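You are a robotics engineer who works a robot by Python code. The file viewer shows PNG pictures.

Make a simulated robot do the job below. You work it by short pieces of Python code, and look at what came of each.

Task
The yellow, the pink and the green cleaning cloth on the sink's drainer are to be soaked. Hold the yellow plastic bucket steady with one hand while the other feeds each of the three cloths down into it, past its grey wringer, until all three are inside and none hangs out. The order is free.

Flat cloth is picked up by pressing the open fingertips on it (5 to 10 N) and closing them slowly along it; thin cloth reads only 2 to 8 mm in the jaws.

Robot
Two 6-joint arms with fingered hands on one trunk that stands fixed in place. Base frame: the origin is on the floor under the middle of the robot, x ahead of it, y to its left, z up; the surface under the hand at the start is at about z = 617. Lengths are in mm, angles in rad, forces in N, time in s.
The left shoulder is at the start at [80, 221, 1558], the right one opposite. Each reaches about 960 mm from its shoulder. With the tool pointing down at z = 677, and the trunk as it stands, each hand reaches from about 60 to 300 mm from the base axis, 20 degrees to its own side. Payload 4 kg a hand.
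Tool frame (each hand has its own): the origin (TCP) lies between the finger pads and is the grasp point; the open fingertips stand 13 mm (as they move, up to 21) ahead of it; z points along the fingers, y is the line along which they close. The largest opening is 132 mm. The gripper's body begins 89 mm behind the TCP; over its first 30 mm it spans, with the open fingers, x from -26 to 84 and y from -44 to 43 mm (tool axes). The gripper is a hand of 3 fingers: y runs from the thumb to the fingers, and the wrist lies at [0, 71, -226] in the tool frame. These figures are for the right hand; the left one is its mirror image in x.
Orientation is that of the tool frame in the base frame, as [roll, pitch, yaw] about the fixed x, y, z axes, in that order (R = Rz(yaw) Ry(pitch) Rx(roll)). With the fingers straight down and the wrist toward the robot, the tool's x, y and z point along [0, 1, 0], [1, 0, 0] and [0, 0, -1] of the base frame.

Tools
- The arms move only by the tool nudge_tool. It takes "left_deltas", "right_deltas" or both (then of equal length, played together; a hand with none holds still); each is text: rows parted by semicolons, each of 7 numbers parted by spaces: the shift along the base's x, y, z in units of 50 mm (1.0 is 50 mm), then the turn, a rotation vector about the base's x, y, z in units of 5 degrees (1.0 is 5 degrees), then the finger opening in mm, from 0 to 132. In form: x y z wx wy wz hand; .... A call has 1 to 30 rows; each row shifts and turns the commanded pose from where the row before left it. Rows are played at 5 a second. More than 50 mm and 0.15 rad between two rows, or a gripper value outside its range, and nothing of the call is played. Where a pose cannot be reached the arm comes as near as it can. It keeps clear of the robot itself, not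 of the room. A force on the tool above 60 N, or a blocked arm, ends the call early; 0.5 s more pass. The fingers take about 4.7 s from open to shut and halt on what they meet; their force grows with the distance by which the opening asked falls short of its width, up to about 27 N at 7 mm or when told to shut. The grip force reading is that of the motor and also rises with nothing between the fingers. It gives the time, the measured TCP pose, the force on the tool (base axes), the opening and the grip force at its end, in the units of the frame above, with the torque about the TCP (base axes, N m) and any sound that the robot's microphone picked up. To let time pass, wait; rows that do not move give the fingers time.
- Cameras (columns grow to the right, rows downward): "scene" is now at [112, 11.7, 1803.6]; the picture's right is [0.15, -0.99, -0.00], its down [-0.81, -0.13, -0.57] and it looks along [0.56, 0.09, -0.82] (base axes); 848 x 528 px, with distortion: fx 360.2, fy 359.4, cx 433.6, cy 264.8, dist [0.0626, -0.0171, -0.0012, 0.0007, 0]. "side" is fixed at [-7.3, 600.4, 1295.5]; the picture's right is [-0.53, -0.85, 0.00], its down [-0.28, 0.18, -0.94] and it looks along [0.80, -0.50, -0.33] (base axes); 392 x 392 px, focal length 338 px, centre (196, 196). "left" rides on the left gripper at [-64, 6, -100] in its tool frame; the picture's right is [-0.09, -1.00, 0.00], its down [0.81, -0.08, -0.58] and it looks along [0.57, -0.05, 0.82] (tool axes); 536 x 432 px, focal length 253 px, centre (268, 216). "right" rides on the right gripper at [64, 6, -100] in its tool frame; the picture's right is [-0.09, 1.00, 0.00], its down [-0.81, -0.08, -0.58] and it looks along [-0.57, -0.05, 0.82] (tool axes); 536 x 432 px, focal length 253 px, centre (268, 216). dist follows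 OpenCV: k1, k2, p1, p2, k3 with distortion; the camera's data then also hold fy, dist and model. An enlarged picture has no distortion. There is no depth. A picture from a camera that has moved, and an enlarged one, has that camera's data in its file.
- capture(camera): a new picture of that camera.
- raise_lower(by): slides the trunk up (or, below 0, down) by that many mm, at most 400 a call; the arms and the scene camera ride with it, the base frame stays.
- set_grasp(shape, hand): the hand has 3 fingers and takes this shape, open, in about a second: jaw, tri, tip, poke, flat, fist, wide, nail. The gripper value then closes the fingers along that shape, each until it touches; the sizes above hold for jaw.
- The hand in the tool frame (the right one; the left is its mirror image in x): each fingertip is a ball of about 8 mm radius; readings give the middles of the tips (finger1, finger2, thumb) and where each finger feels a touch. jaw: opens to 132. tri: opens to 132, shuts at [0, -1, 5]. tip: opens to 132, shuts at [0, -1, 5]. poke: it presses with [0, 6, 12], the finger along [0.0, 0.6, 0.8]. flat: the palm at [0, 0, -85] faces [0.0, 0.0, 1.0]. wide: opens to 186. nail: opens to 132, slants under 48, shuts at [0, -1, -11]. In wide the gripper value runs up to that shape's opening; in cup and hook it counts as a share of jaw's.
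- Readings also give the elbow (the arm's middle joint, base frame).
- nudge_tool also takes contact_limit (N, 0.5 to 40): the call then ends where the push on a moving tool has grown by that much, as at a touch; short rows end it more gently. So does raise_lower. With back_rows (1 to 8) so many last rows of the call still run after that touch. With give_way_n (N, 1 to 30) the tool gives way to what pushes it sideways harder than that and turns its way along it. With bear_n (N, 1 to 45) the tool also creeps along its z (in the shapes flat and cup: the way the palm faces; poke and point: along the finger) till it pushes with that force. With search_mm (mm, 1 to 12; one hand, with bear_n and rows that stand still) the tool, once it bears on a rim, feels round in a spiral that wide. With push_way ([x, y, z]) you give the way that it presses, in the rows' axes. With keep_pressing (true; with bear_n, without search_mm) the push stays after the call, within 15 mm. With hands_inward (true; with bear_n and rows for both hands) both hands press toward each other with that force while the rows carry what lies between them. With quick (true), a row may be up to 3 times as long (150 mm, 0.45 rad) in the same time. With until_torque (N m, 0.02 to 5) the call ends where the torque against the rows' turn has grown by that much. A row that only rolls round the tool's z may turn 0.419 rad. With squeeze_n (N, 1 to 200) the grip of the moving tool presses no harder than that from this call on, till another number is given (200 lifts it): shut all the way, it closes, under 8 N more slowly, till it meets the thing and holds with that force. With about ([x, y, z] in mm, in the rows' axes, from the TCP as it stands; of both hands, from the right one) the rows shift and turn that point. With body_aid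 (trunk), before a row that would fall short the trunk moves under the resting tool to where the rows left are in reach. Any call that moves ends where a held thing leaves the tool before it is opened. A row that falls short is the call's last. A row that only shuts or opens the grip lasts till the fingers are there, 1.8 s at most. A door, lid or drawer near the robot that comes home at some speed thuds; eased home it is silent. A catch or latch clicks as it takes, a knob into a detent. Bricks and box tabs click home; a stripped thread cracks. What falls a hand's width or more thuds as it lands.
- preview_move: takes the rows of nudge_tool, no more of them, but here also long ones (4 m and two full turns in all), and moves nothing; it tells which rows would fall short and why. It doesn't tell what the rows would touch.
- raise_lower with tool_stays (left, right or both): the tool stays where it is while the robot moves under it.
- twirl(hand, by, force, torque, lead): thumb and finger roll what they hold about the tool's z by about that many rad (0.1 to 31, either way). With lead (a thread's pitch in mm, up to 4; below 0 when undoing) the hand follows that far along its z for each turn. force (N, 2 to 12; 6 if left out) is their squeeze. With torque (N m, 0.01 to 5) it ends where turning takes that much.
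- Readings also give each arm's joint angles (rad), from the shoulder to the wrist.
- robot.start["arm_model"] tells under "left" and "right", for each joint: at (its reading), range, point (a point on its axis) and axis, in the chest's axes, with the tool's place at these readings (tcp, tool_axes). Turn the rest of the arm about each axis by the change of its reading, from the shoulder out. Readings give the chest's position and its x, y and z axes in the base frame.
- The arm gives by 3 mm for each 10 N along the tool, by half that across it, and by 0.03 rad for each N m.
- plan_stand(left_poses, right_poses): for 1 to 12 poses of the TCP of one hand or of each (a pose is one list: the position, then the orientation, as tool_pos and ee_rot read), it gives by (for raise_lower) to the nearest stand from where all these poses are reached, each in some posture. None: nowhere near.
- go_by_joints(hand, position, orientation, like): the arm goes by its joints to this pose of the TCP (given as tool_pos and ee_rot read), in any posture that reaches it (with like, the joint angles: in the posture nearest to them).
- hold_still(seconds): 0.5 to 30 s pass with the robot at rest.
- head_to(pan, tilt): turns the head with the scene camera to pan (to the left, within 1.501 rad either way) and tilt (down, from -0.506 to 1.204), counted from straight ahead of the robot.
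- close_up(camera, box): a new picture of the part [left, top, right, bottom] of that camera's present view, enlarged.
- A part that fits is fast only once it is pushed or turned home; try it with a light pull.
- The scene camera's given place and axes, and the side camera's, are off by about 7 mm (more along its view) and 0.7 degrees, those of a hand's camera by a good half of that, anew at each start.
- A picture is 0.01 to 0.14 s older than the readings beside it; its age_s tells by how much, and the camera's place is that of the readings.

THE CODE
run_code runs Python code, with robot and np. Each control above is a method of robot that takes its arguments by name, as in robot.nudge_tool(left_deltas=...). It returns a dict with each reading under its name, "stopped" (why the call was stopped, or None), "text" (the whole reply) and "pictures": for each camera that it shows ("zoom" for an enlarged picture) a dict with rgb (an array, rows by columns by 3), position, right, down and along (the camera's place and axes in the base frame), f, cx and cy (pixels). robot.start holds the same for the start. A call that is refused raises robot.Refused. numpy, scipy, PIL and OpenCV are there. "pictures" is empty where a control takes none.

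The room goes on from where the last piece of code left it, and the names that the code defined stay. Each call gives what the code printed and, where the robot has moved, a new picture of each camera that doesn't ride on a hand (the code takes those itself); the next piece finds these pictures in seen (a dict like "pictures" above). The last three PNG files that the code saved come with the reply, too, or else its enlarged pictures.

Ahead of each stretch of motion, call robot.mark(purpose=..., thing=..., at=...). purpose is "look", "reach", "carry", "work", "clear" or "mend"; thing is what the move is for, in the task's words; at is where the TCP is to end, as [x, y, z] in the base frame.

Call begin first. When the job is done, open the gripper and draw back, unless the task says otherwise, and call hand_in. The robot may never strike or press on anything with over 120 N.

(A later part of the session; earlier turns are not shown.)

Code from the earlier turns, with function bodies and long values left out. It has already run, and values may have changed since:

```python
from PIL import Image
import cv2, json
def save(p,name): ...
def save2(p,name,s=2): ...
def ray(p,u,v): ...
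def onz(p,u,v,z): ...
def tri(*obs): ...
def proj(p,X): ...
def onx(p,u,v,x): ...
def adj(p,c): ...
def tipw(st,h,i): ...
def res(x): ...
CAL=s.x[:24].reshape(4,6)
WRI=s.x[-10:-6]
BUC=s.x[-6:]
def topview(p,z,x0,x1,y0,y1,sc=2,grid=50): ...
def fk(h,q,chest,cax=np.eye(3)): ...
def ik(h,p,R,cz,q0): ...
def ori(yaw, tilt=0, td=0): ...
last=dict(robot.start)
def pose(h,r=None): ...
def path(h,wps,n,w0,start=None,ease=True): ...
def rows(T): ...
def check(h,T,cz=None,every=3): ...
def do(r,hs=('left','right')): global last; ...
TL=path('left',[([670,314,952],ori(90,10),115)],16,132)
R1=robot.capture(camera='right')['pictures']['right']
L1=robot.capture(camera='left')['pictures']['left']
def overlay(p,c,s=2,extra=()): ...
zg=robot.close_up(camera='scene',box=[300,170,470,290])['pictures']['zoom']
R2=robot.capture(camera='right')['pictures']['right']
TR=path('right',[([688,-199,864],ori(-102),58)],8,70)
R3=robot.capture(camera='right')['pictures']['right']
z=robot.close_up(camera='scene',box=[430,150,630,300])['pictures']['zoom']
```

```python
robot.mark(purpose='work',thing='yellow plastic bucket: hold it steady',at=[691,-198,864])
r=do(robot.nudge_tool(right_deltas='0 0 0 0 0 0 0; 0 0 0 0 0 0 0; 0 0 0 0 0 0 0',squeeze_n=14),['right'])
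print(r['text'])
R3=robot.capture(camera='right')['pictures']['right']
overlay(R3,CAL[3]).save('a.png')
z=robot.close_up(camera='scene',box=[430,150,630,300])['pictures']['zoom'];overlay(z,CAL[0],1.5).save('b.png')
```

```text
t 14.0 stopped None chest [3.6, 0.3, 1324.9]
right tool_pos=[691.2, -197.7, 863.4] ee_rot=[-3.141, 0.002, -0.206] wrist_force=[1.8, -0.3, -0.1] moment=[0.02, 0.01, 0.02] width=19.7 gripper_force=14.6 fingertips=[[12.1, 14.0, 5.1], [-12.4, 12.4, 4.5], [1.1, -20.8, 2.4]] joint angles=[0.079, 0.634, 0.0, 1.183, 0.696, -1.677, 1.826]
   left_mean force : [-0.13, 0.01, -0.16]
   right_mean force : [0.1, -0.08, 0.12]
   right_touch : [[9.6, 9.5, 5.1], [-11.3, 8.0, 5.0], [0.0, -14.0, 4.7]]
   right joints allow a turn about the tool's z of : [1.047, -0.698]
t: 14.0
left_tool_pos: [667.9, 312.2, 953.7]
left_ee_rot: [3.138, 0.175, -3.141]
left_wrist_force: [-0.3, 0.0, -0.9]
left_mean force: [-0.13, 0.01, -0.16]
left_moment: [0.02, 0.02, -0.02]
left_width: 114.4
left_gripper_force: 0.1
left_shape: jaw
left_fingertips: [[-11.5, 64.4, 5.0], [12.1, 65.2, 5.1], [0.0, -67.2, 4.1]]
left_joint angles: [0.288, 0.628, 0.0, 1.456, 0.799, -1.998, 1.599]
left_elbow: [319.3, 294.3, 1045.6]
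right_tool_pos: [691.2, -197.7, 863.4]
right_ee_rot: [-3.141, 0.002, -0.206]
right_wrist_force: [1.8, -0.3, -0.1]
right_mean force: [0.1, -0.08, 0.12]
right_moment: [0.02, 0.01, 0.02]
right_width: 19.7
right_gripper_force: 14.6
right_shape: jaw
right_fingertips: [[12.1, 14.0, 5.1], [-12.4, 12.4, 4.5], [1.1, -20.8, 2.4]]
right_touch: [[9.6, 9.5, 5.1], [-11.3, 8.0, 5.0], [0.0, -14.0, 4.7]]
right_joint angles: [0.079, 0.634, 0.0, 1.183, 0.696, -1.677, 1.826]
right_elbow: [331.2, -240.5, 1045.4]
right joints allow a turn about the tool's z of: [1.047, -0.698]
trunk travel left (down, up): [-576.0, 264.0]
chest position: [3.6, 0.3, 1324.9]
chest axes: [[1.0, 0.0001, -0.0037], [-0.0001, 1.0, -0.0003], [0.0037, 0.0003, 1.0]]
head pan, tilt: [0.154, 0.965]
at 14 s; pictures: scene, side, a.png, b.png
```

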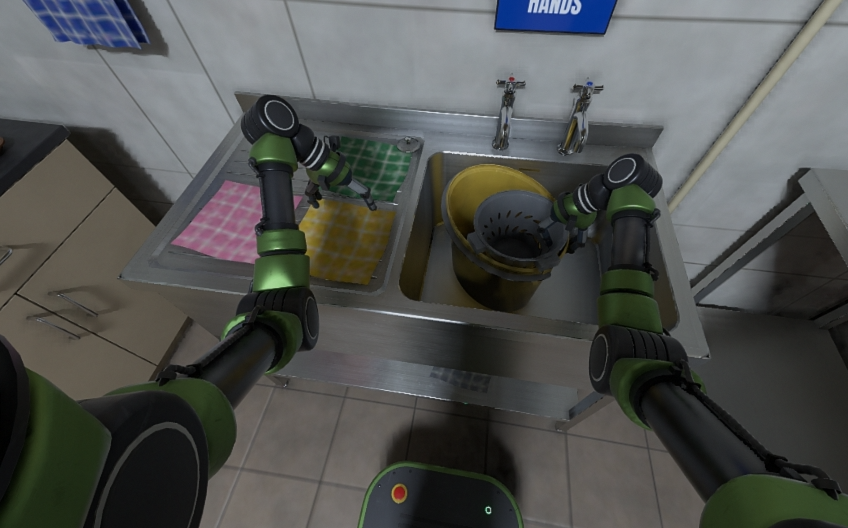

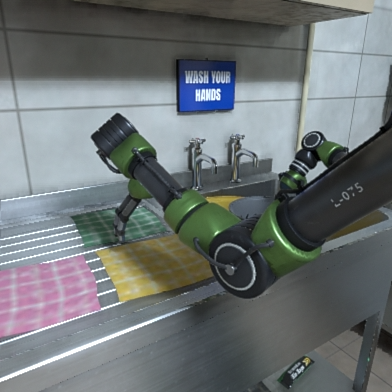

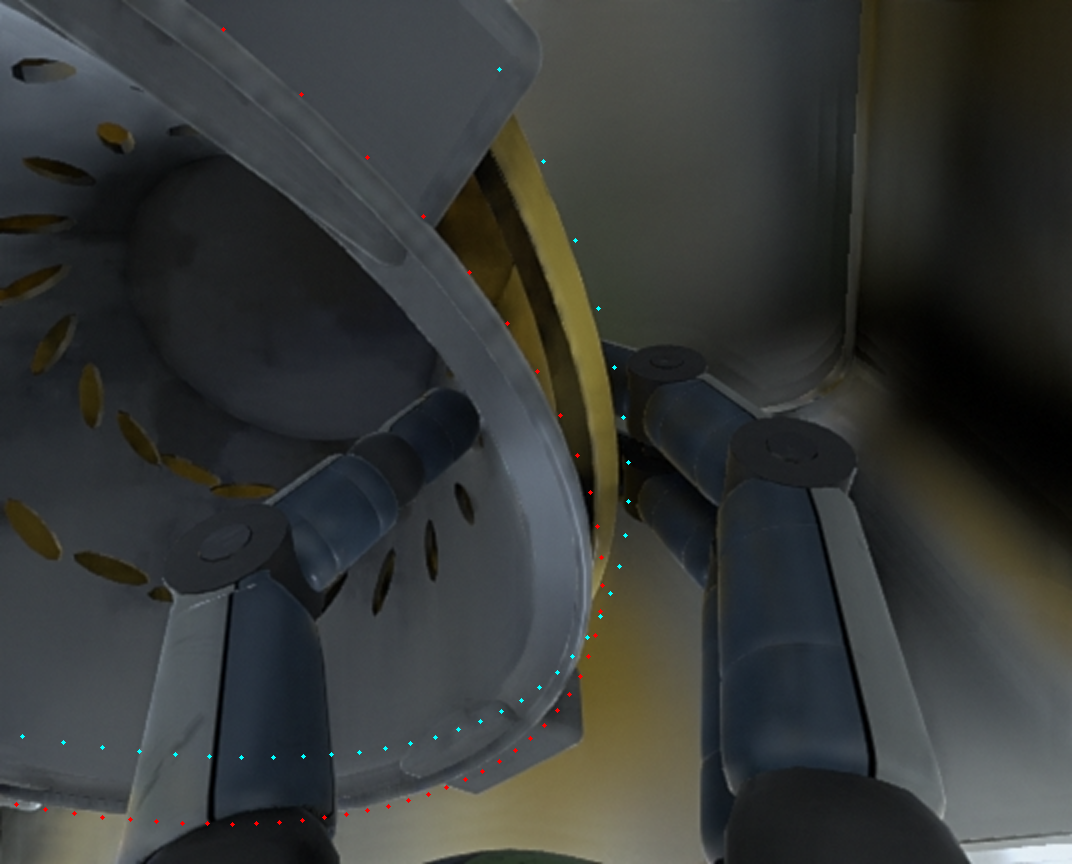

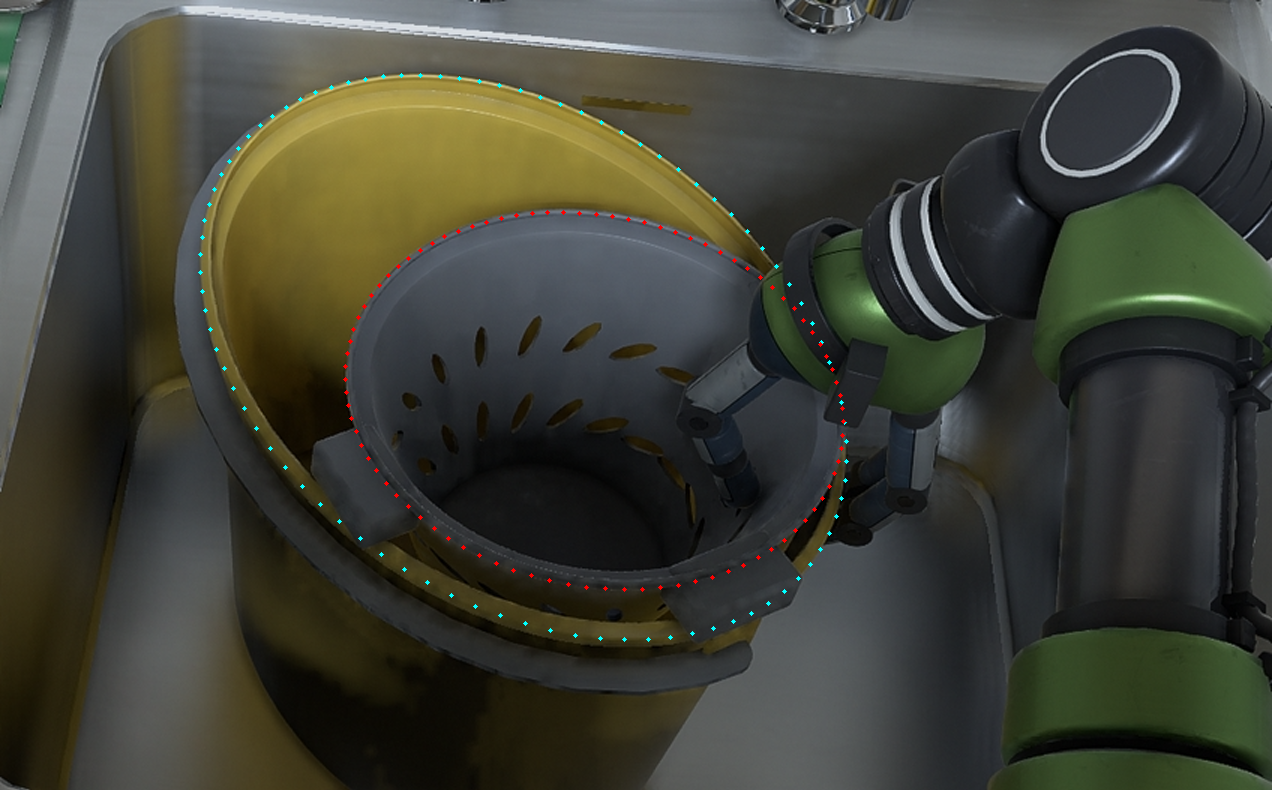

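```python
TL=path('left',[([669,315,922],ori(90,1),115)],6,115,ease=False)
for z in np.arange(919,897,-3): TL.append((np.array([669,315,z],float),ori(90,1),115))
check('left',TL,every=2)
pv=robot.preview_move(left_deltas=rows(TL))['text'];print(pv)
if pv.startswith('every row'):
    robot.mark(purpose='reach',thing='yellow cleaning cloth',at=[669,315,910])
    r=do(robot.nudge_tool(left_deltas=rows(TL),contact_limit=3),['left'])
    L2=robot.capture(camera='left')['pictures']['left'];save2(L2,'a.png')
```

```text
0 [668. 312. 954.] [ 0.29  0.64  0.    1.43  0.8  -1.99  1.59] 0.0 elbow [ 324.  292. 1045.] wrist [ 629.  382. 1176.]
2 [668. 313. 943.] [ 0.28  0.67  0.    1.36  0.78 -2.    1.59] 0.0 elbow [ 330.  293. 1050.] wrist [ 641.  383. 1167.]
4 [669. 314. 933.] [ 0.28  0.69  0.    1.29  0.77 -2.    1.59] 0.0 elbow [ 337.  294. 1057.] wrist [ 653.  385. 1158.]
6 [669. 315. 922.] [ 0.28  0.72  0.    1.21  0.75 -2.    1.59] 0.0 elbow [ 344.  295. 1064.] wrist [ 665.  386. 1148.]
8 [669. 315. 916.] [ 0.28  0.71  0.    1.2   0.75 -1.99  1.58] 0.0 elbow [ 343.  294. 1063.] wrist [ 665.  386. 1142.]
10 [669. 315. 910.] [ 0.28  0.71  0.    1.19  0.75 -1.98  1.57] 0.0 elbow [ 342.  294. 1062.] wrist [ 665.  386. 1136.]
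12 [669. 315. 904.] [ 0.28  0.71  0.    1.18  0.74 -1.97  1.56] 0.0 elbow [ 341.  294. 1061.] wrist [ 665.  386. 1130.]
14 [669. 315. 898.] [ 0.28  0.7   0.    1.17  0.74 -1.96  1.55] 0.0 elbow [ 340.  294. 1060.] wrist [ 665.  386. 1124.]
every row is in reach
left fingertips at the last pose, as now bent (base frame): [[682.0, 380.0, 892.0], [658.0, 380.0, 892.0], [670.0, 248.0, 893.0]]
t 17.1 stopped stopped in row 12 (left hand): the force on the tool changed by as much as was asked; the commanded pose now lies on the row's line, as far along as the tool got chest [3.5, 0.2, 1324.8]
left tool_pos=[669.0, 314.9, 909.8] ee_rot=[-3.141, 0.02, 3.141] wrist_force=[-0.1, 0.7, 0.1] moment=[0.04, 0.0, 0.01] width=115.3 gripper_force=0.0 fingertips=[[-12.6, 66.6, 4.8], [11.9, 65.8, 4.6], [0.0, -67.2, 4.1]] joint angles=[0.276, 0.693, 0.0, 1.216, 0.749, -1.986, 1.574]
   right_touch : [[10.1, 9.3, 4.5], [-11.1, 6.8, 5.0], [0.5, -15.1, 4.6]]
   left joints allow a turn about the tool's z of : [0.0, -1.571]
   stopped in row 12 (left hand) : the force on the tool changed by as much as was asked; the commanded pose now lies on the row's line, as far along as the tool got
at 17 s; pictures: scene, side, a.png
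```

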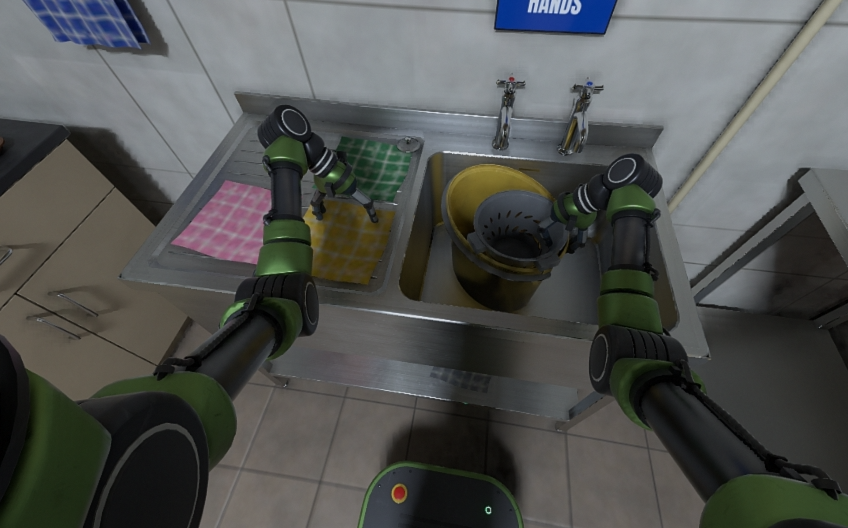

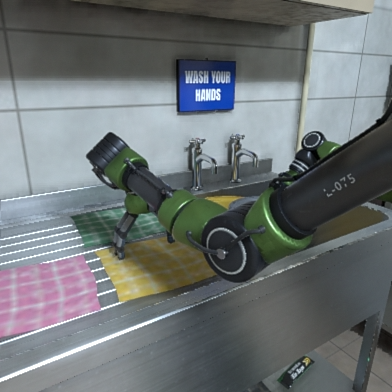

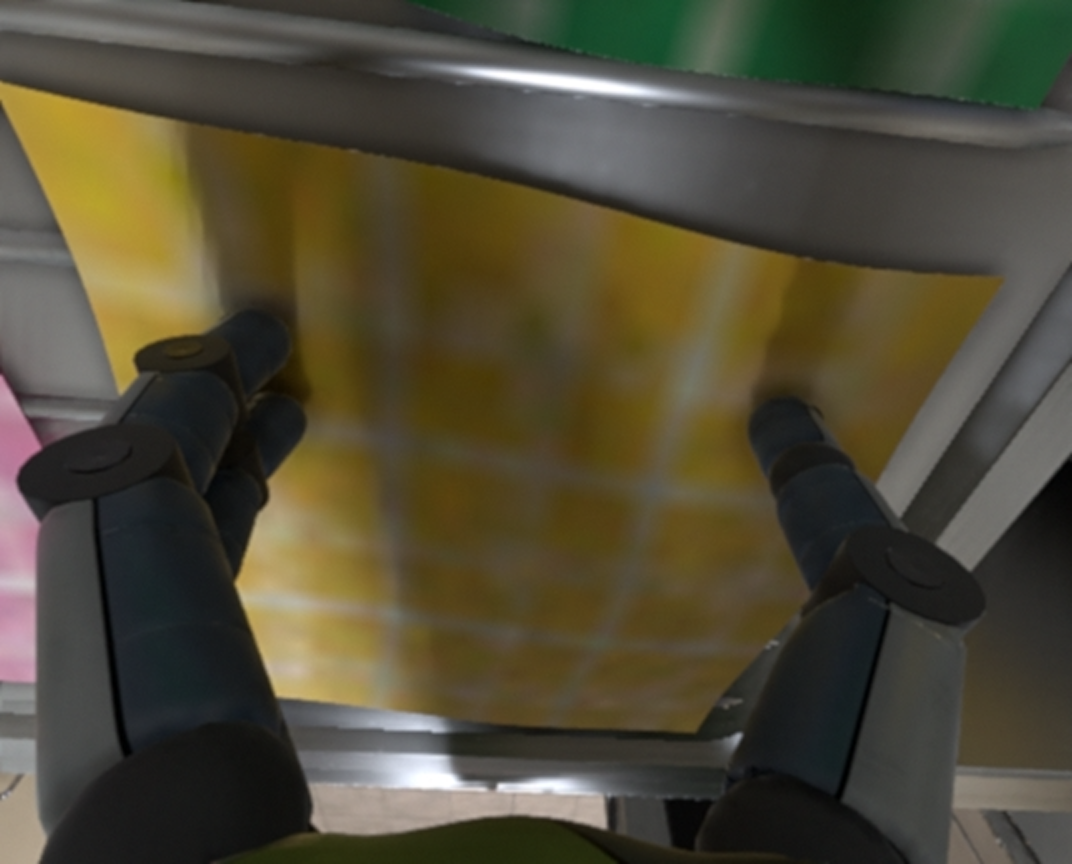

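```python
def pinch(w0,bear=7,step=6):
    ws=[w0]*4+list(np.arange(w0-step,12,-step))+[0,0]
    return do(robot.nudge_tool(left_deltas='; '.join('0 0 0 0 0 0 %.1f'%w for w in ws),bear_n=bear),['left'])
robot.mark(purpose='reach',thing='yellow cleaning cloth: pinch it up',at=[669,315,908])
r=pinch(115)
L2=robot.capture(camera='left')['pictures']['left'];save2(L2,'a.png')
z=robot.close_up(camera='scene',box=[260,150,440,300])['pictures']['zoom'];save(z,'b.png')
```

```text
t 25.8 stopped stopped in row 18 (left hand): the held thing left the tool; the commanded pose is now the measured one chest [4.4, 0.2, 1325.3]
left tool_pos=[670.1, 314.2, 908.7] ee_rot=[3.141, 0.022, -3.141] wrist_force=[0.8, 0.3, 7.4] moment=[0.07, -0.02, 0.04] width=29.6 gripper_force=0.1 fingertips=[[-12.0, 20.2, 3.7], [12.0, 21.1, 3.6], [0.3, -20.1, 3.1]] joint angles=[0.276, 0.693, 0.0, 1.211, 0.749, -1.979, 1.569]
   left_mean force : [-0.04, 0.13, 5.94]
   right_mean force : [-0.03, -0.44, 0.08]
   right_touch : [[9.6, 9.1, 5.5], [-10.5, 5.9, 3.5], [-1.0, -15.7, 5.2]]
   left joints allow a turn about the tool's z of : [0.0, -1.571]
   stopped in row 18 (left hand) : the held thing left the tool; the commanded pose is now the measured one
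at 26 s; pictures: scene, side, a.png, b.png
```

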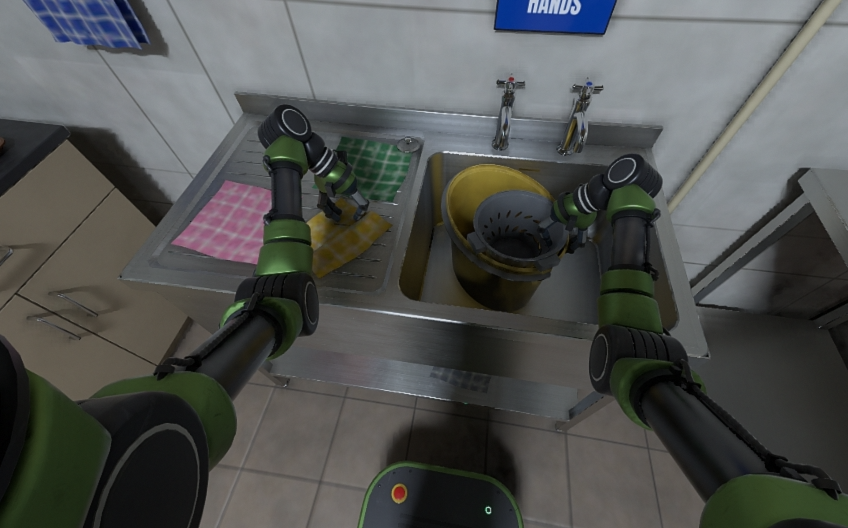

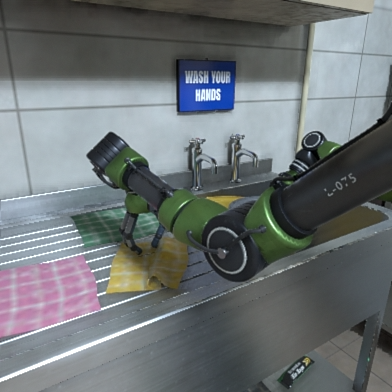

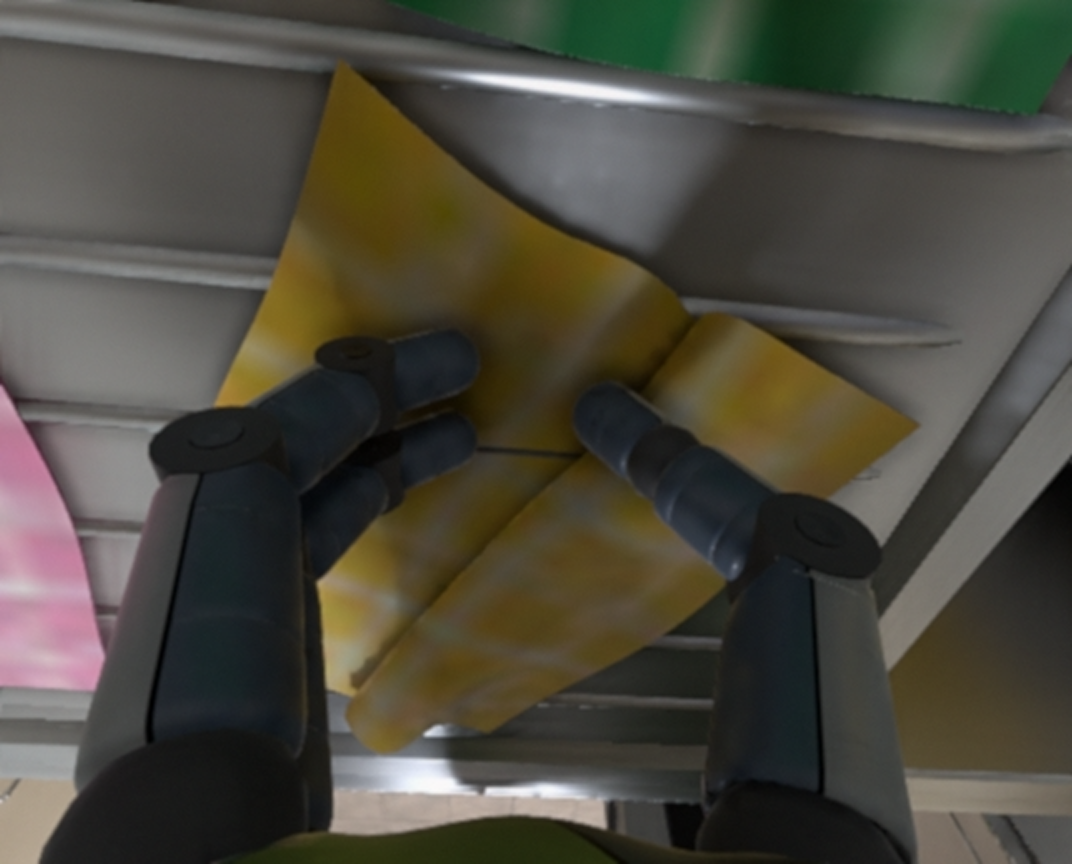

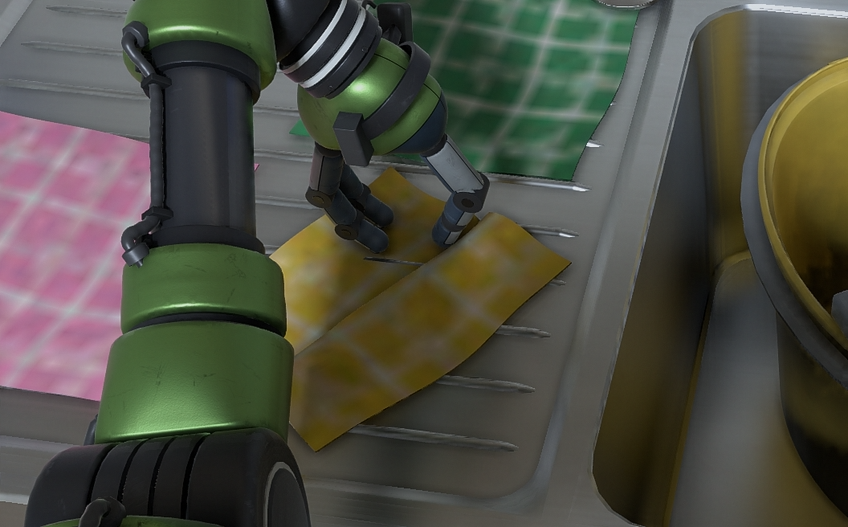

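```python
ya=robot.close_up(camera='side',box=[95,215,205,305])['pictures']['zoom'];save2(ya,'a.png',2.5)
yb=robot.close_up(camera='scene',box=[295,185,405,285])['pictures']['zoom'];save2(yb,'b.png',1.5)
yc=robot.close_up(camera='left',box=[140,100,470,400])['pictures']['zoom'];save2(yc,'c.png',2)
print(r['text'])
```

```text
t: 25.8
left_tool_pos: [670.1, 314.2, 908.7]
left_ee_rot: [3.141, 0.022, -3.141]
left_wrist_force: [0.8, 0.3, 7.4]
left_mean force: [-0.04, 0.13, 5.94]
left_moment: [0.07, -0.02, 0.04]
left_width: 29.6
left_gripper_force: 0.1
left_shape: jaw
left_fingertips: [[-12.0, 20.2, 3.7], [12.0, 21.1, 3.6], [0.3, -20.1, 3.1]]
left_joint angles: [0.276, 0.693, 0.0, 1.211, 0.749, -1.979, 1.569]
left_elbow: [337.6, 295.5, 1059.3]
right_tool_pos: [690.9, -198.1, 863.5]
right_ee_rot: [-3.139, 0.002, -0.206]
right_wrist_force: [-0.6, -1.2, 0.3]
right_mean force: [-0.03, -0.44, 0.08]
right_moment: [0.01, -0.03, 0.0]
right_width: 19.6
right_gripper_force: 14.2
right_shape: jaw
right_fingertips: [[12.1, 14.0, 5.1], [-12.4, 12.4, 4.5], [0.0, -22.2, 3.9]]
right_touch: [[9.6, 9.1, 5.5], [-10.5, 5.9, 3.5], [-1.0, -15.7, 5.2]]
right_joint angles: [0.079, 0.635, 0.0, 1.182, 0.698, -1.677, 1.824]
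right_elbow: [331.2, -240.5, 1045.4]
left joints allow a turn about the tool's z of: [0.0, -1.571]
trunk travel left (down, up): [-577.0, 263.0]
chest position: [4.4, 0.2, 1325.3]
chest axes: [[1.0, 0.0, -0.0032], [0.0, 1.0, 0.0001], [0.0032, -0.0001, 1.0]]
head pan, tilt: [0.154, 0.965]
stopped in row 18 (left hand): the held thing left the tool; the commanded pose is now the measured one
at 27 s; pictures: a.png, b.png, c.png
```

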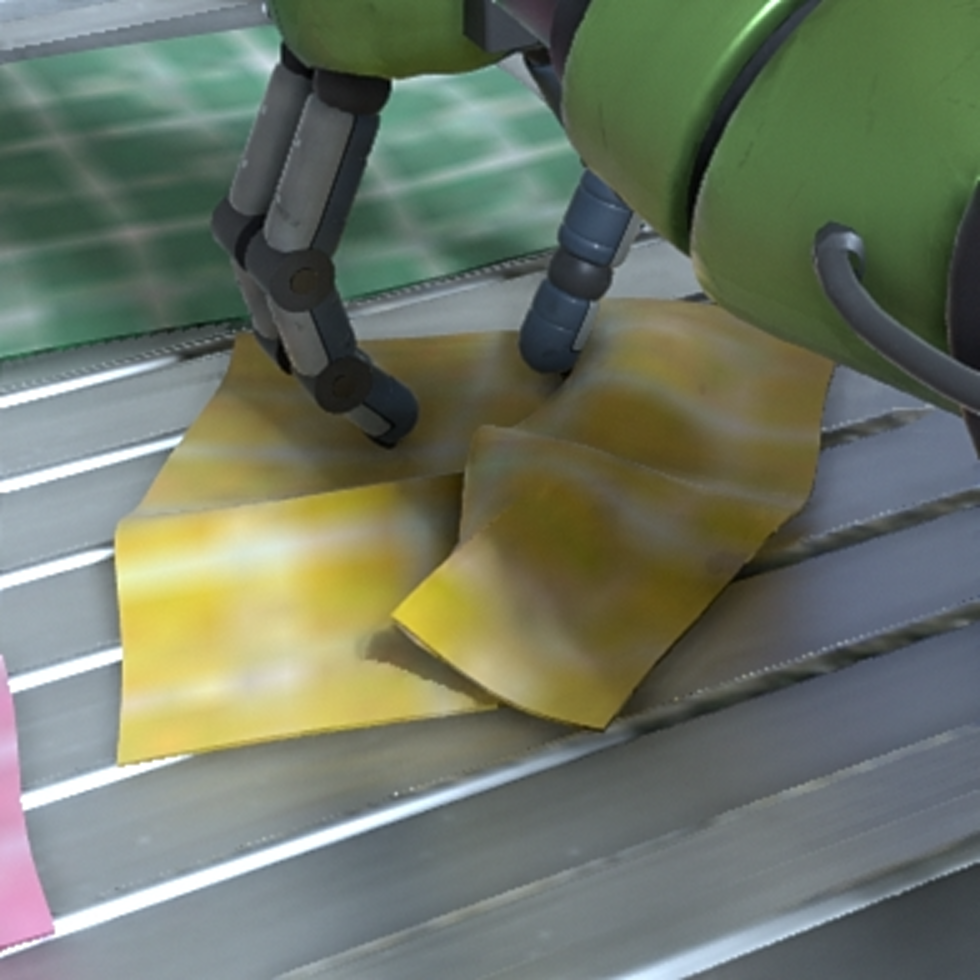

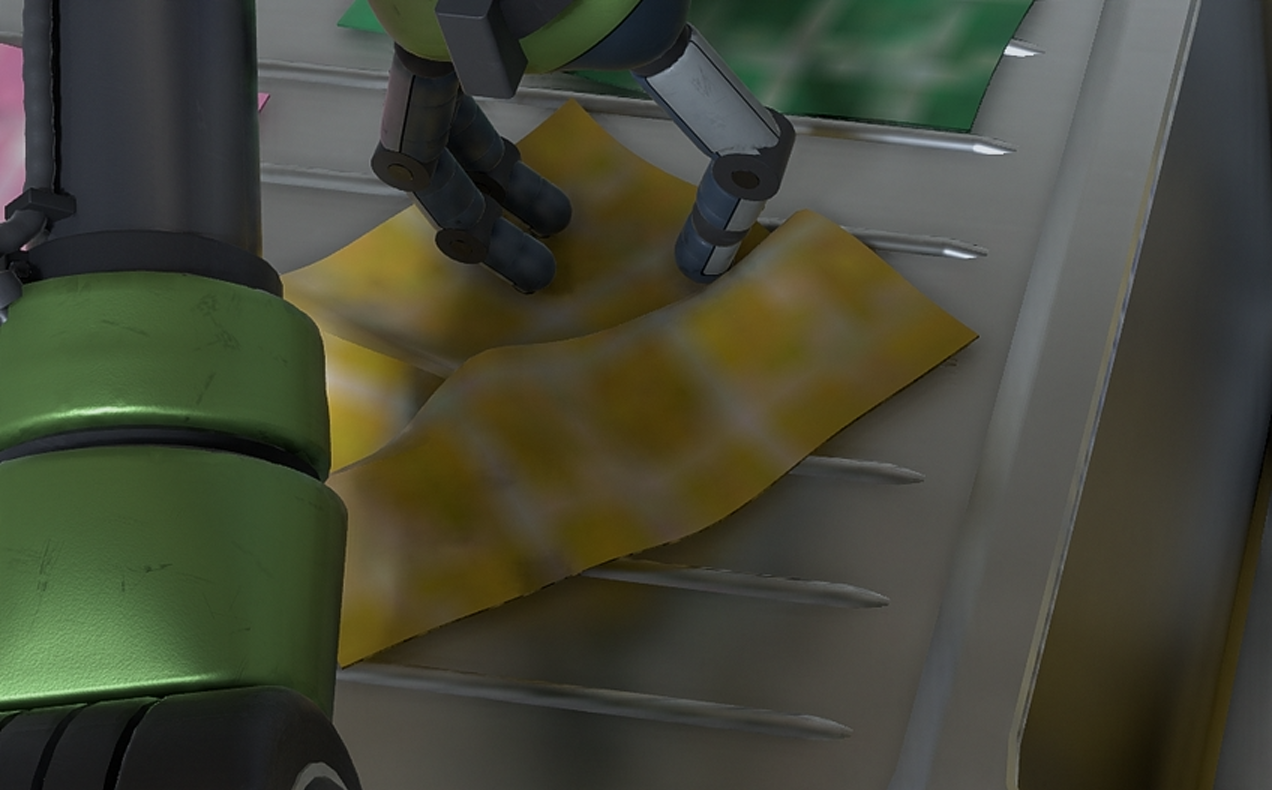

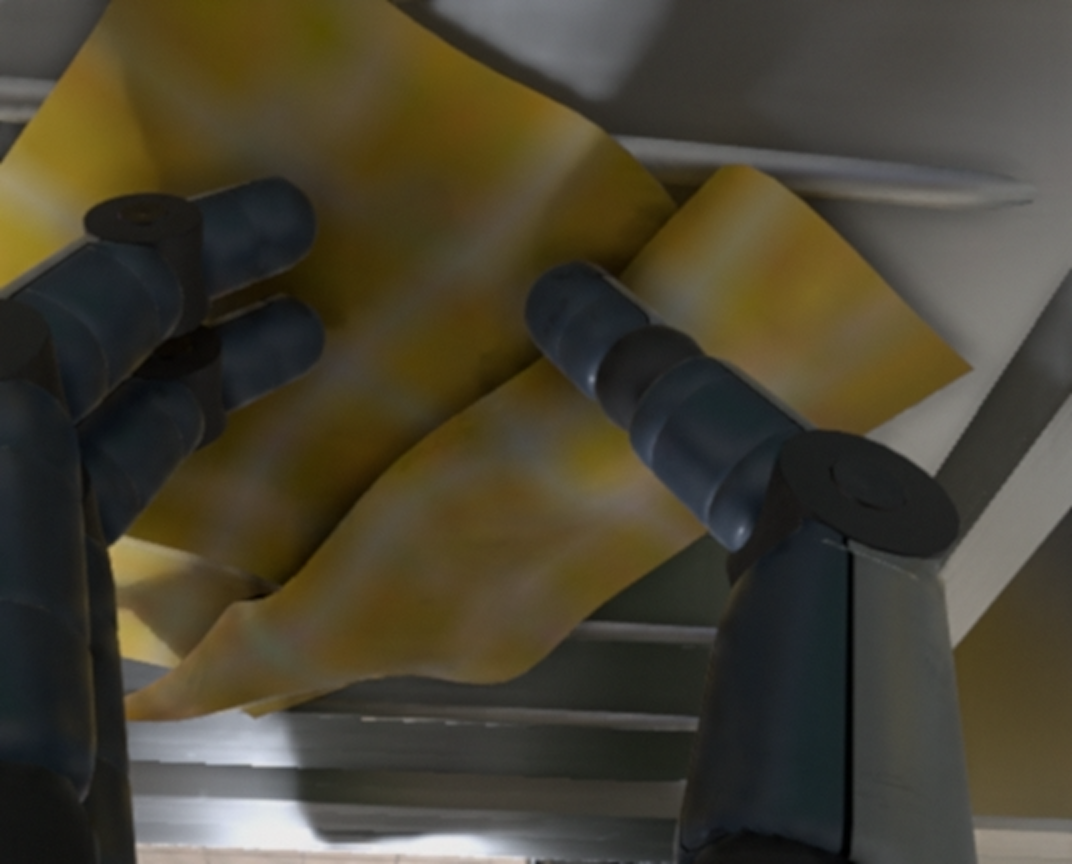

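```python
ya2=robot.close_up(camera='side',box=[95,215,205,305])['pictures']['zoom']
yb2=robot.close_up(camera='scene',box=[295,185,405,285])['pictures']['zoom']
L3=robot.capture(camera='left')['pictures']['left']
save2(ya2,'a.png',2.5);save2(yb2,'b.png',1.5);save2(L3,'c.png',2)
```

```text
at 27 s; pictures: a.png, b.png, c.png
```

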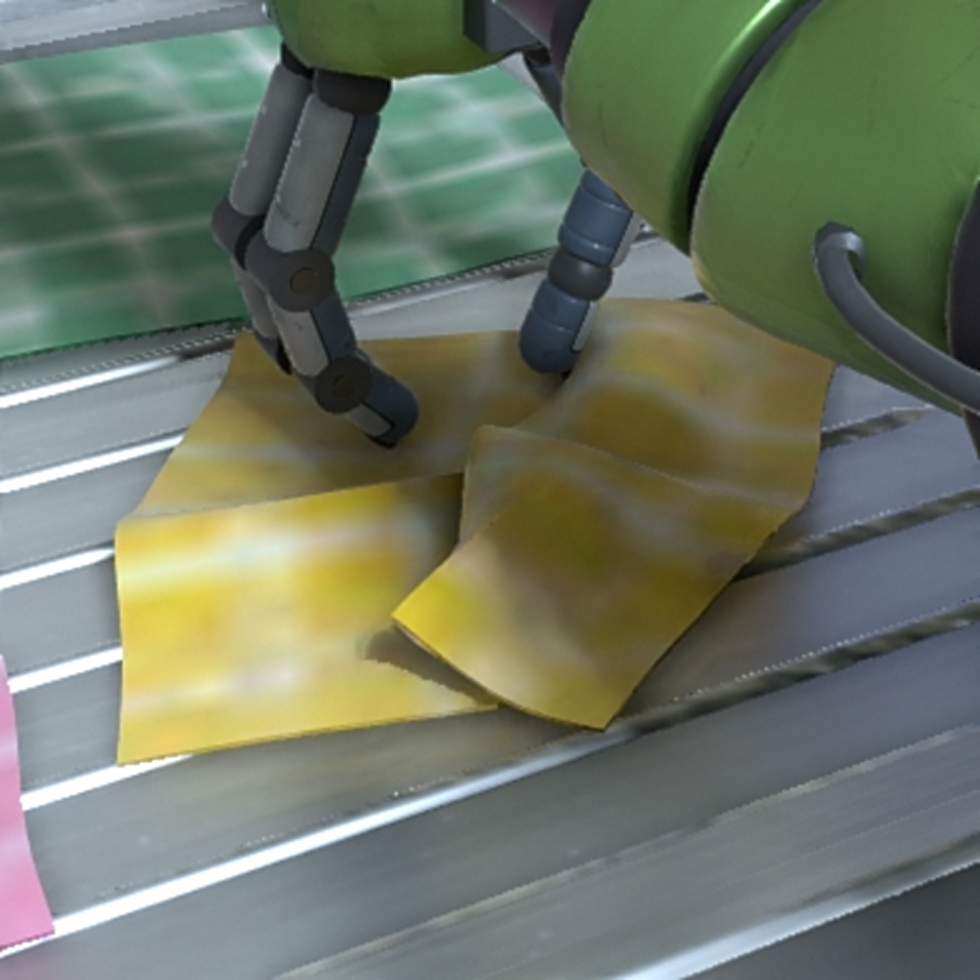

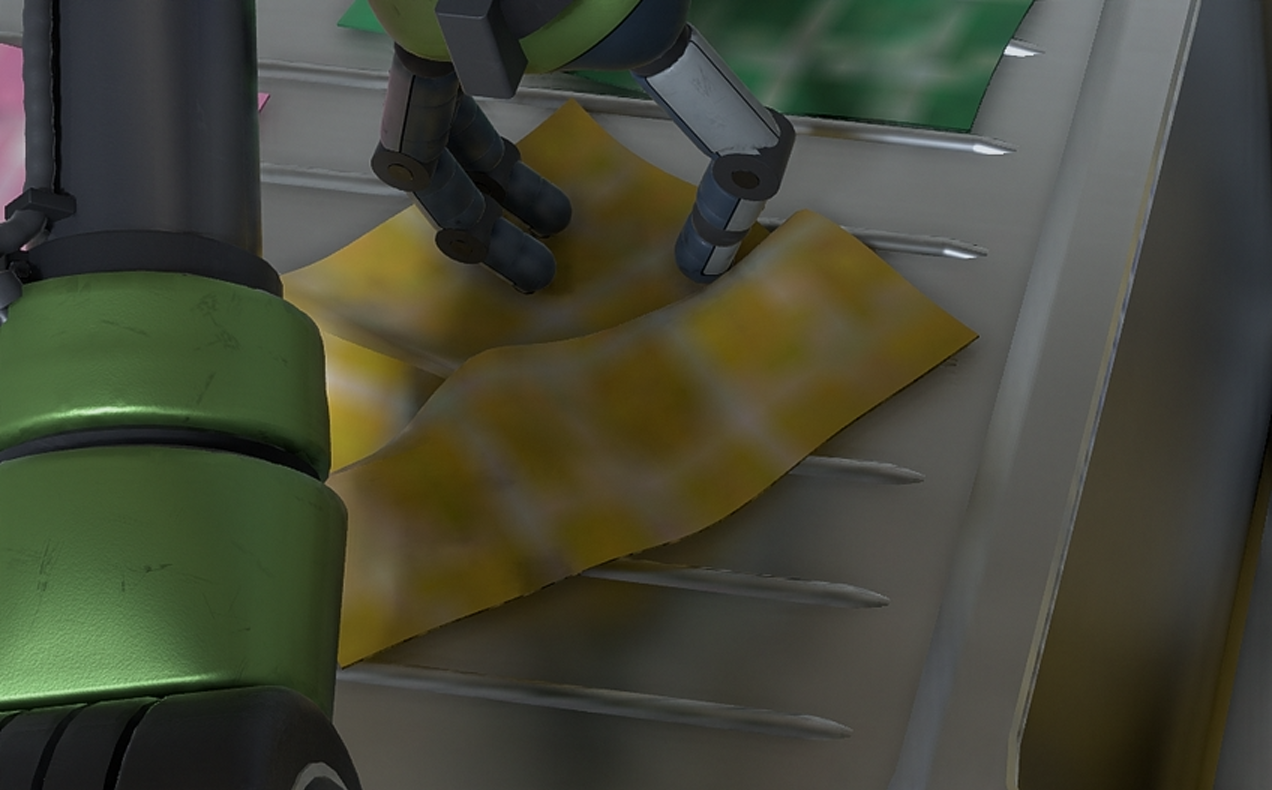

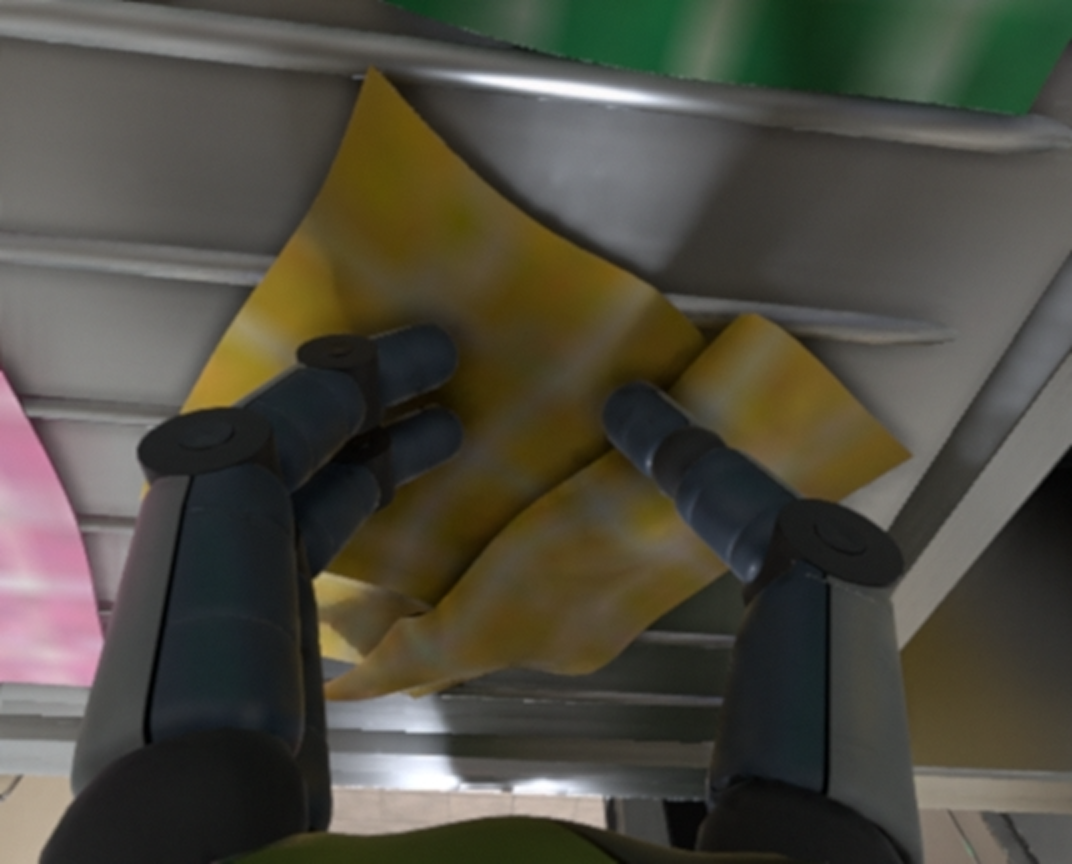

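```python
A=adj(ya2,CAL[1]);B=adj(yb2,CAL[0]);C=adj(L3,CAL[2])
def t3(a=None,b=None,c=None):
    o=[]
    if a:o.append((A,a[0]/2.5,a[1]/2.5))
    if b:o.append((B,b[0]/1.5,b[1]/1.5))
    if c:o.append((C,c[0]/2,c[1]/2))
    return tri(*o)
print('peak',t3((485,427),(487,352),(405,618)))
print('far-left corner',t3((237,333),(573,99),(372,67)))
print('near-right corner',t3((603,729),(342,667),(418,697)))
print('far right corner',t3(None,(979,337),(911,455)))
print('fold far end',t3(None,(805,210),(750,314)))
print('fold near end',t3((392,616),None,(322,692)))
print('right edge kink',t3((805,503),(705,530),(595,672)))
print('near-left corner',onz(A,119/2.5,764/2.5,896),'left crease',onz(A,117/2.5,523/2.5,908))
Image.fromarray(topview(B,903,480,760,190,470,3,grid=20)).save('a.png')
Image.fromarray(topview(A,903,480,760,190,470,3,grid=20)).save('b.png')
```

```text
peak (array([609.4, 337.3, 924.3]), [3.2, 3.9, 6.6])
far-left corner (array([737.6, 351.4, 897.4]), [1.1, 0.4, 1.5])
near-right corner (array([513.3, 350.2, 896.9]), [0.6, 1.5, 1.5])
far right corner (array([658.9, 199.8, 895.6]), [0.8, 0.8])
fold far end (array([698. , 263.9, 900.7]), [0.6, 0.6])
fold near end (array([552.3, 380.4, 916.1]), [2.6, 2.6])
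right edge kink (array([563.8, 269.4, 906.7]), [1.8, 11.2, 11.2])
near-left corner [559.333 445.778 896.   ] left crease [638.172 419.194 908.   ]
at 27 s; pictures: a.png, b.png
```

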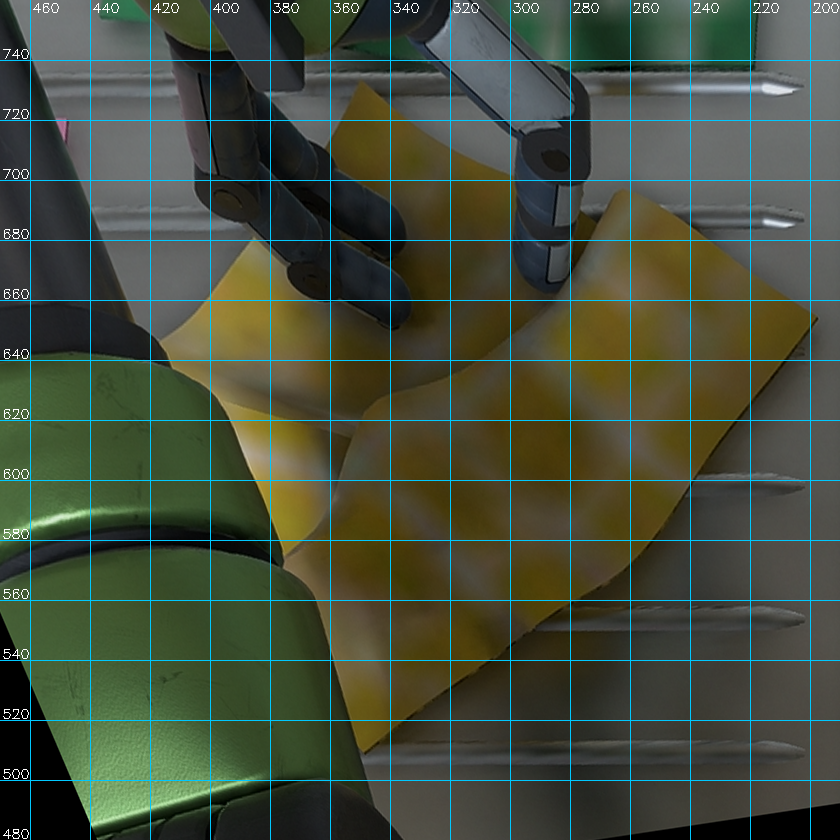

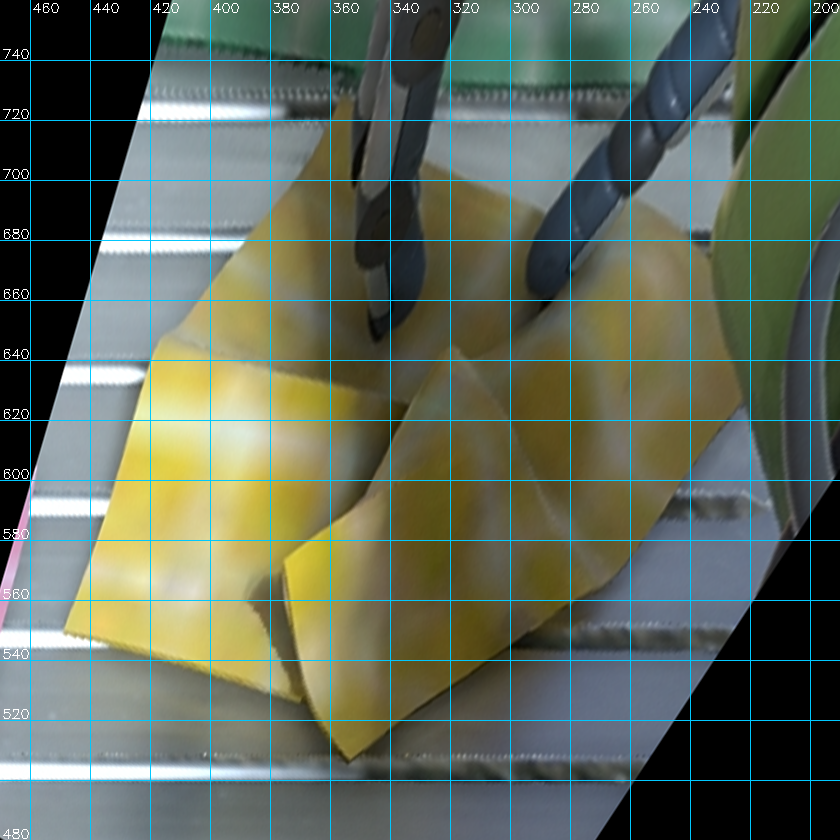

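```python
for x,yaw,t in ((622,90,0),(622,90,6),(622,100,0),(622,110,0),(622,120,0),(635,90,0),(635,100,0),(622,60,0),(622,75,0)):
    out=[]
    for cz in (1325,1350,1375,1400,1450):
        q,e,P=ik('left',np.array([x,327,909.]),ori(yaw,t),cz,last['left_joint angles']);out.append((cz,round(q[5],2),round(float(e),1)))
    T=path('left',[([x,327,909],ori(yaw,t),90)],6,43)
    print(x,yaw,t,[(a,float(b),c) for a,b,c in out]);print('    ',robot.preview_move(left_deltas=rows(T))['text'].split('\n')[0][:400])
```

```text
622 90 0 [(1325, -2.01, 17.8), (1350, -2.01, 7.0), (1375, -1.99, 0.0), (1400, -1.94, 0.0), (1450, -1.83, 0.0)]
     left hand would fall short: row 3, 4, 5 (row 3: joint 5 at its end (1 is at the shoulder); short by 7.0 mm and 0.0 rad; the last pose is in reach with the trunk moved by 50.0 mm; with body_aid the robot looks for a place from which the rows are in reach)
622 90 6 [(1325, -2.01, 7.0), (1350, -1.99, 0.0), (1375, -1.95, 0.0), (1400, -1.9, 0.0), (1450, -1.79, 0.0)]
     left hand would fall short: row 4, 6 (row 4: joint 5 at its end (1 is at the shoulder); short by 9.0 mm and 0.017 rad; the last pose is in reach with the trunk moved by 50.0 mm; with body_aid the robot looks for a place from which the rows are in reach)
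622 100 0 [(1325, -1.99, 0.0), (1350, -1.94, 0.0), (1375, -1.9, 0.0), (1400, -1.85, 0.0), (1450, -1.74, 0.0)]
     every row is in reach
622 110 0 [(1325, -1.9, 0.0), (1350, -1.85, 0.0), (1375, -1.8, 0.0), (1400, -1.76, 0.0), (1450, -1.65, 0.0)]
     every row is in reach
622 120 0 [(1325, -1.81, 0.0), (1350, -1.76, 0.0), (1375, -1.71, 0.0), (1400, -1.66, 0.0), (1450, -1.55, 0.0)]
     every row is in reach
635 90 0 [(1325, -2.01, 12.3), (1350, -2.01, 1.4), (1375, -1.97, 0.0), (1400, -1.91, 0.0), (1450, -1.8, 0.0)]
     left hand would fall short: row 4, 5 (row 4: joint 5 at its end (1 is at the shoulder); short by 11.0 mm and 0.017 rad; the last pose is in reach with the trunk moved by 50.0 mm; with body_aid the robot looks for a place from which the rows are in reach)
635 100 0 [(1325, -1.97, 0.0), (1350, -1.92, 0.0), (1375, -1.88, 0.0), (1400, -1.83, 0.0), (1450, -1.72, 0.0)]
     every row is in reach
622 60 0 [(1325, -2.01, 81.7), (1350, -2.01, 69.6), (1375, -2.01, 47.5), (1400, -2.01, 39.3), (1450, -2.01, 9.0)]
     left hand would fall short: row 2, 3, 4, 5, 6 (row 2: joint 5 at its end (1 is at the shoulder); short by 8.0 mm and 0.07 rad; the last pose is in reach with the trunk moved by 150.0 mm; with body_aid the robot looks for a place from which the rows are in reach)
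622 75 0 [(1325, -2.01, 50.6), (1350, -2.01, 39.4), (1375, -2.01, 27.4), (1400, -2.01, 14.6), (1450, -1.95, 0.0)]
     left hand would fall short: row 2, 3, 4, 5, 6 (row 2: joint 5 at its end (1 is at the shoulder); short by 5.0 mm and 0.017 rad; the last pose is in reach with the trunk moved by 100.0 mm; with body_aid the robot looks for a place from which the rows are in reach)
at 27 s; pictures: scene, side
```

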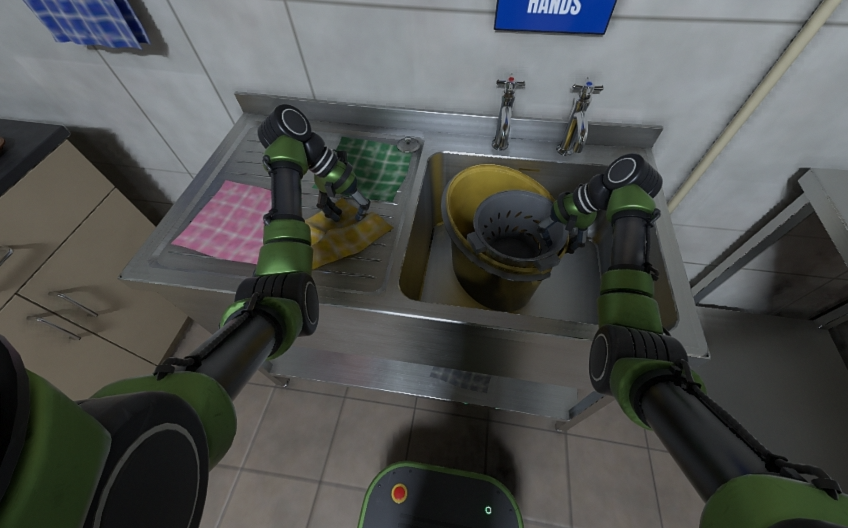

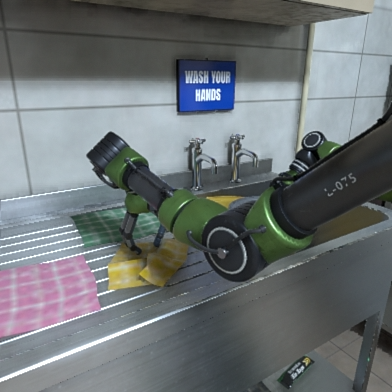

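```python
TL=path('left',[([667,316,935],ori(94,1),50),([626,330,948],ori(105,0),90)],11,43)
check('left',TL,every=2)
pv=robot.preview_move(left_deltas=rows(TL))['text'];print(pv)
if pv.startswith('every row'):
    robot.mark(purpose='mend',thing='yellow cleaning cloth: grip anew across its fold',at=[622,330,909])
    r=do(robot.nudge_tool(left_deltas=rows(TL)),['left'])
    ya2=robot.close_up(camera='side',box=[95,215,205,305])['pictures']['zoom']
    yb2=robot.close_up(camera='scene',box=[295,185,405,285])['pictures']['zoom']
    L3=robot.capture(camera='left')['pictures']['left']
    save2(ya2,'a.png',2);save2(yb2,'b.png',1.2);save2(L3,'c.png',2)
```

```text
0 [670. 314. 909.] [ 0.27  0.71  0.    1.19  0.74 -1.97  1.56] 0.0 elbow [ 341.  294. 1062.] wrist [ 665.  385. 1134.]
2 [670. 314. 918.] [ 0.28  0.71  0.    1.21  0.75 -1.98  1.6 ] 0.0 elbow [ 342.  294. 1063.] wrist [ 664.  385. 1144.]
4 [667. 316. 935.] [ 0.28  0.71  0.    1.26  0.77 -1.99  1.67] 0.0 elbow [ 341.  295. 1062.] wrist [ 658.  387. 1161.]
6 [659. 319. 942.] [ 0.29  0.69  0.    1.33  0.77 -1.99  1.75] 0.0 elbow [ 335.  296. 1056.] wrist [ 646.  389. 1168.]
8 [642. 325. 947.] [ 0.31  0.64  0.    1.42  0.78 -2.    1.83] 0.0 elbow [ 322.  297. 1045.] wrist [ 627.  394. 1172.]
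10 [629. 329. 948.] [ 0.32  0.61  0.    1.48  0.78 -2.    1.88] 0.0 elbow [ 312.  298. 1036.] wrist [ 611.  398. 1174.]
11 [626. 330. 948.] [ 0.33  0.6   0.    1.5   0.79 -2.    1.89] 0.0 elbow [ 309.  298. 1035.] wrist [ 608.  398. 1174.]
every row is in reach
left fingertips at the last pose, as now bent (base frame): [[631.0, 359.0, 939.0], [608.0, 352.0, 939.0], [633.0, 304.0, 941.0]]
t 29.9 stopped None chest [4.9, 0.6, 1325.2]
left tool_pos=[625.1, 330.4, 946.1] ee_rot=[-3.139, -0.002, -2.878] wrist_force=[-0.3, -0.6, 0.6] moment=[0.03, 0.07, 0.02] width=89.5 gripper_force=0.1 fingertips=[[-12.0, 52.5, 4.9], [11.8, 53.3, 4.9], [0.1, -53.7, 4.0]] joint angles=[0.33, 0.581, 0.0, 1.522, 0.791, -2.009, 1.888]
   right_touch : [[10.6, 8.7, 4.8], [-10.8, 6.9, 3.7], [-0.5, -15.5, 4.5]]
   left joints allow a turn about the tool's z of : [0.0, -1.222]
at 30 s; pictures: scene, side, a.png, b.png, c.png
```

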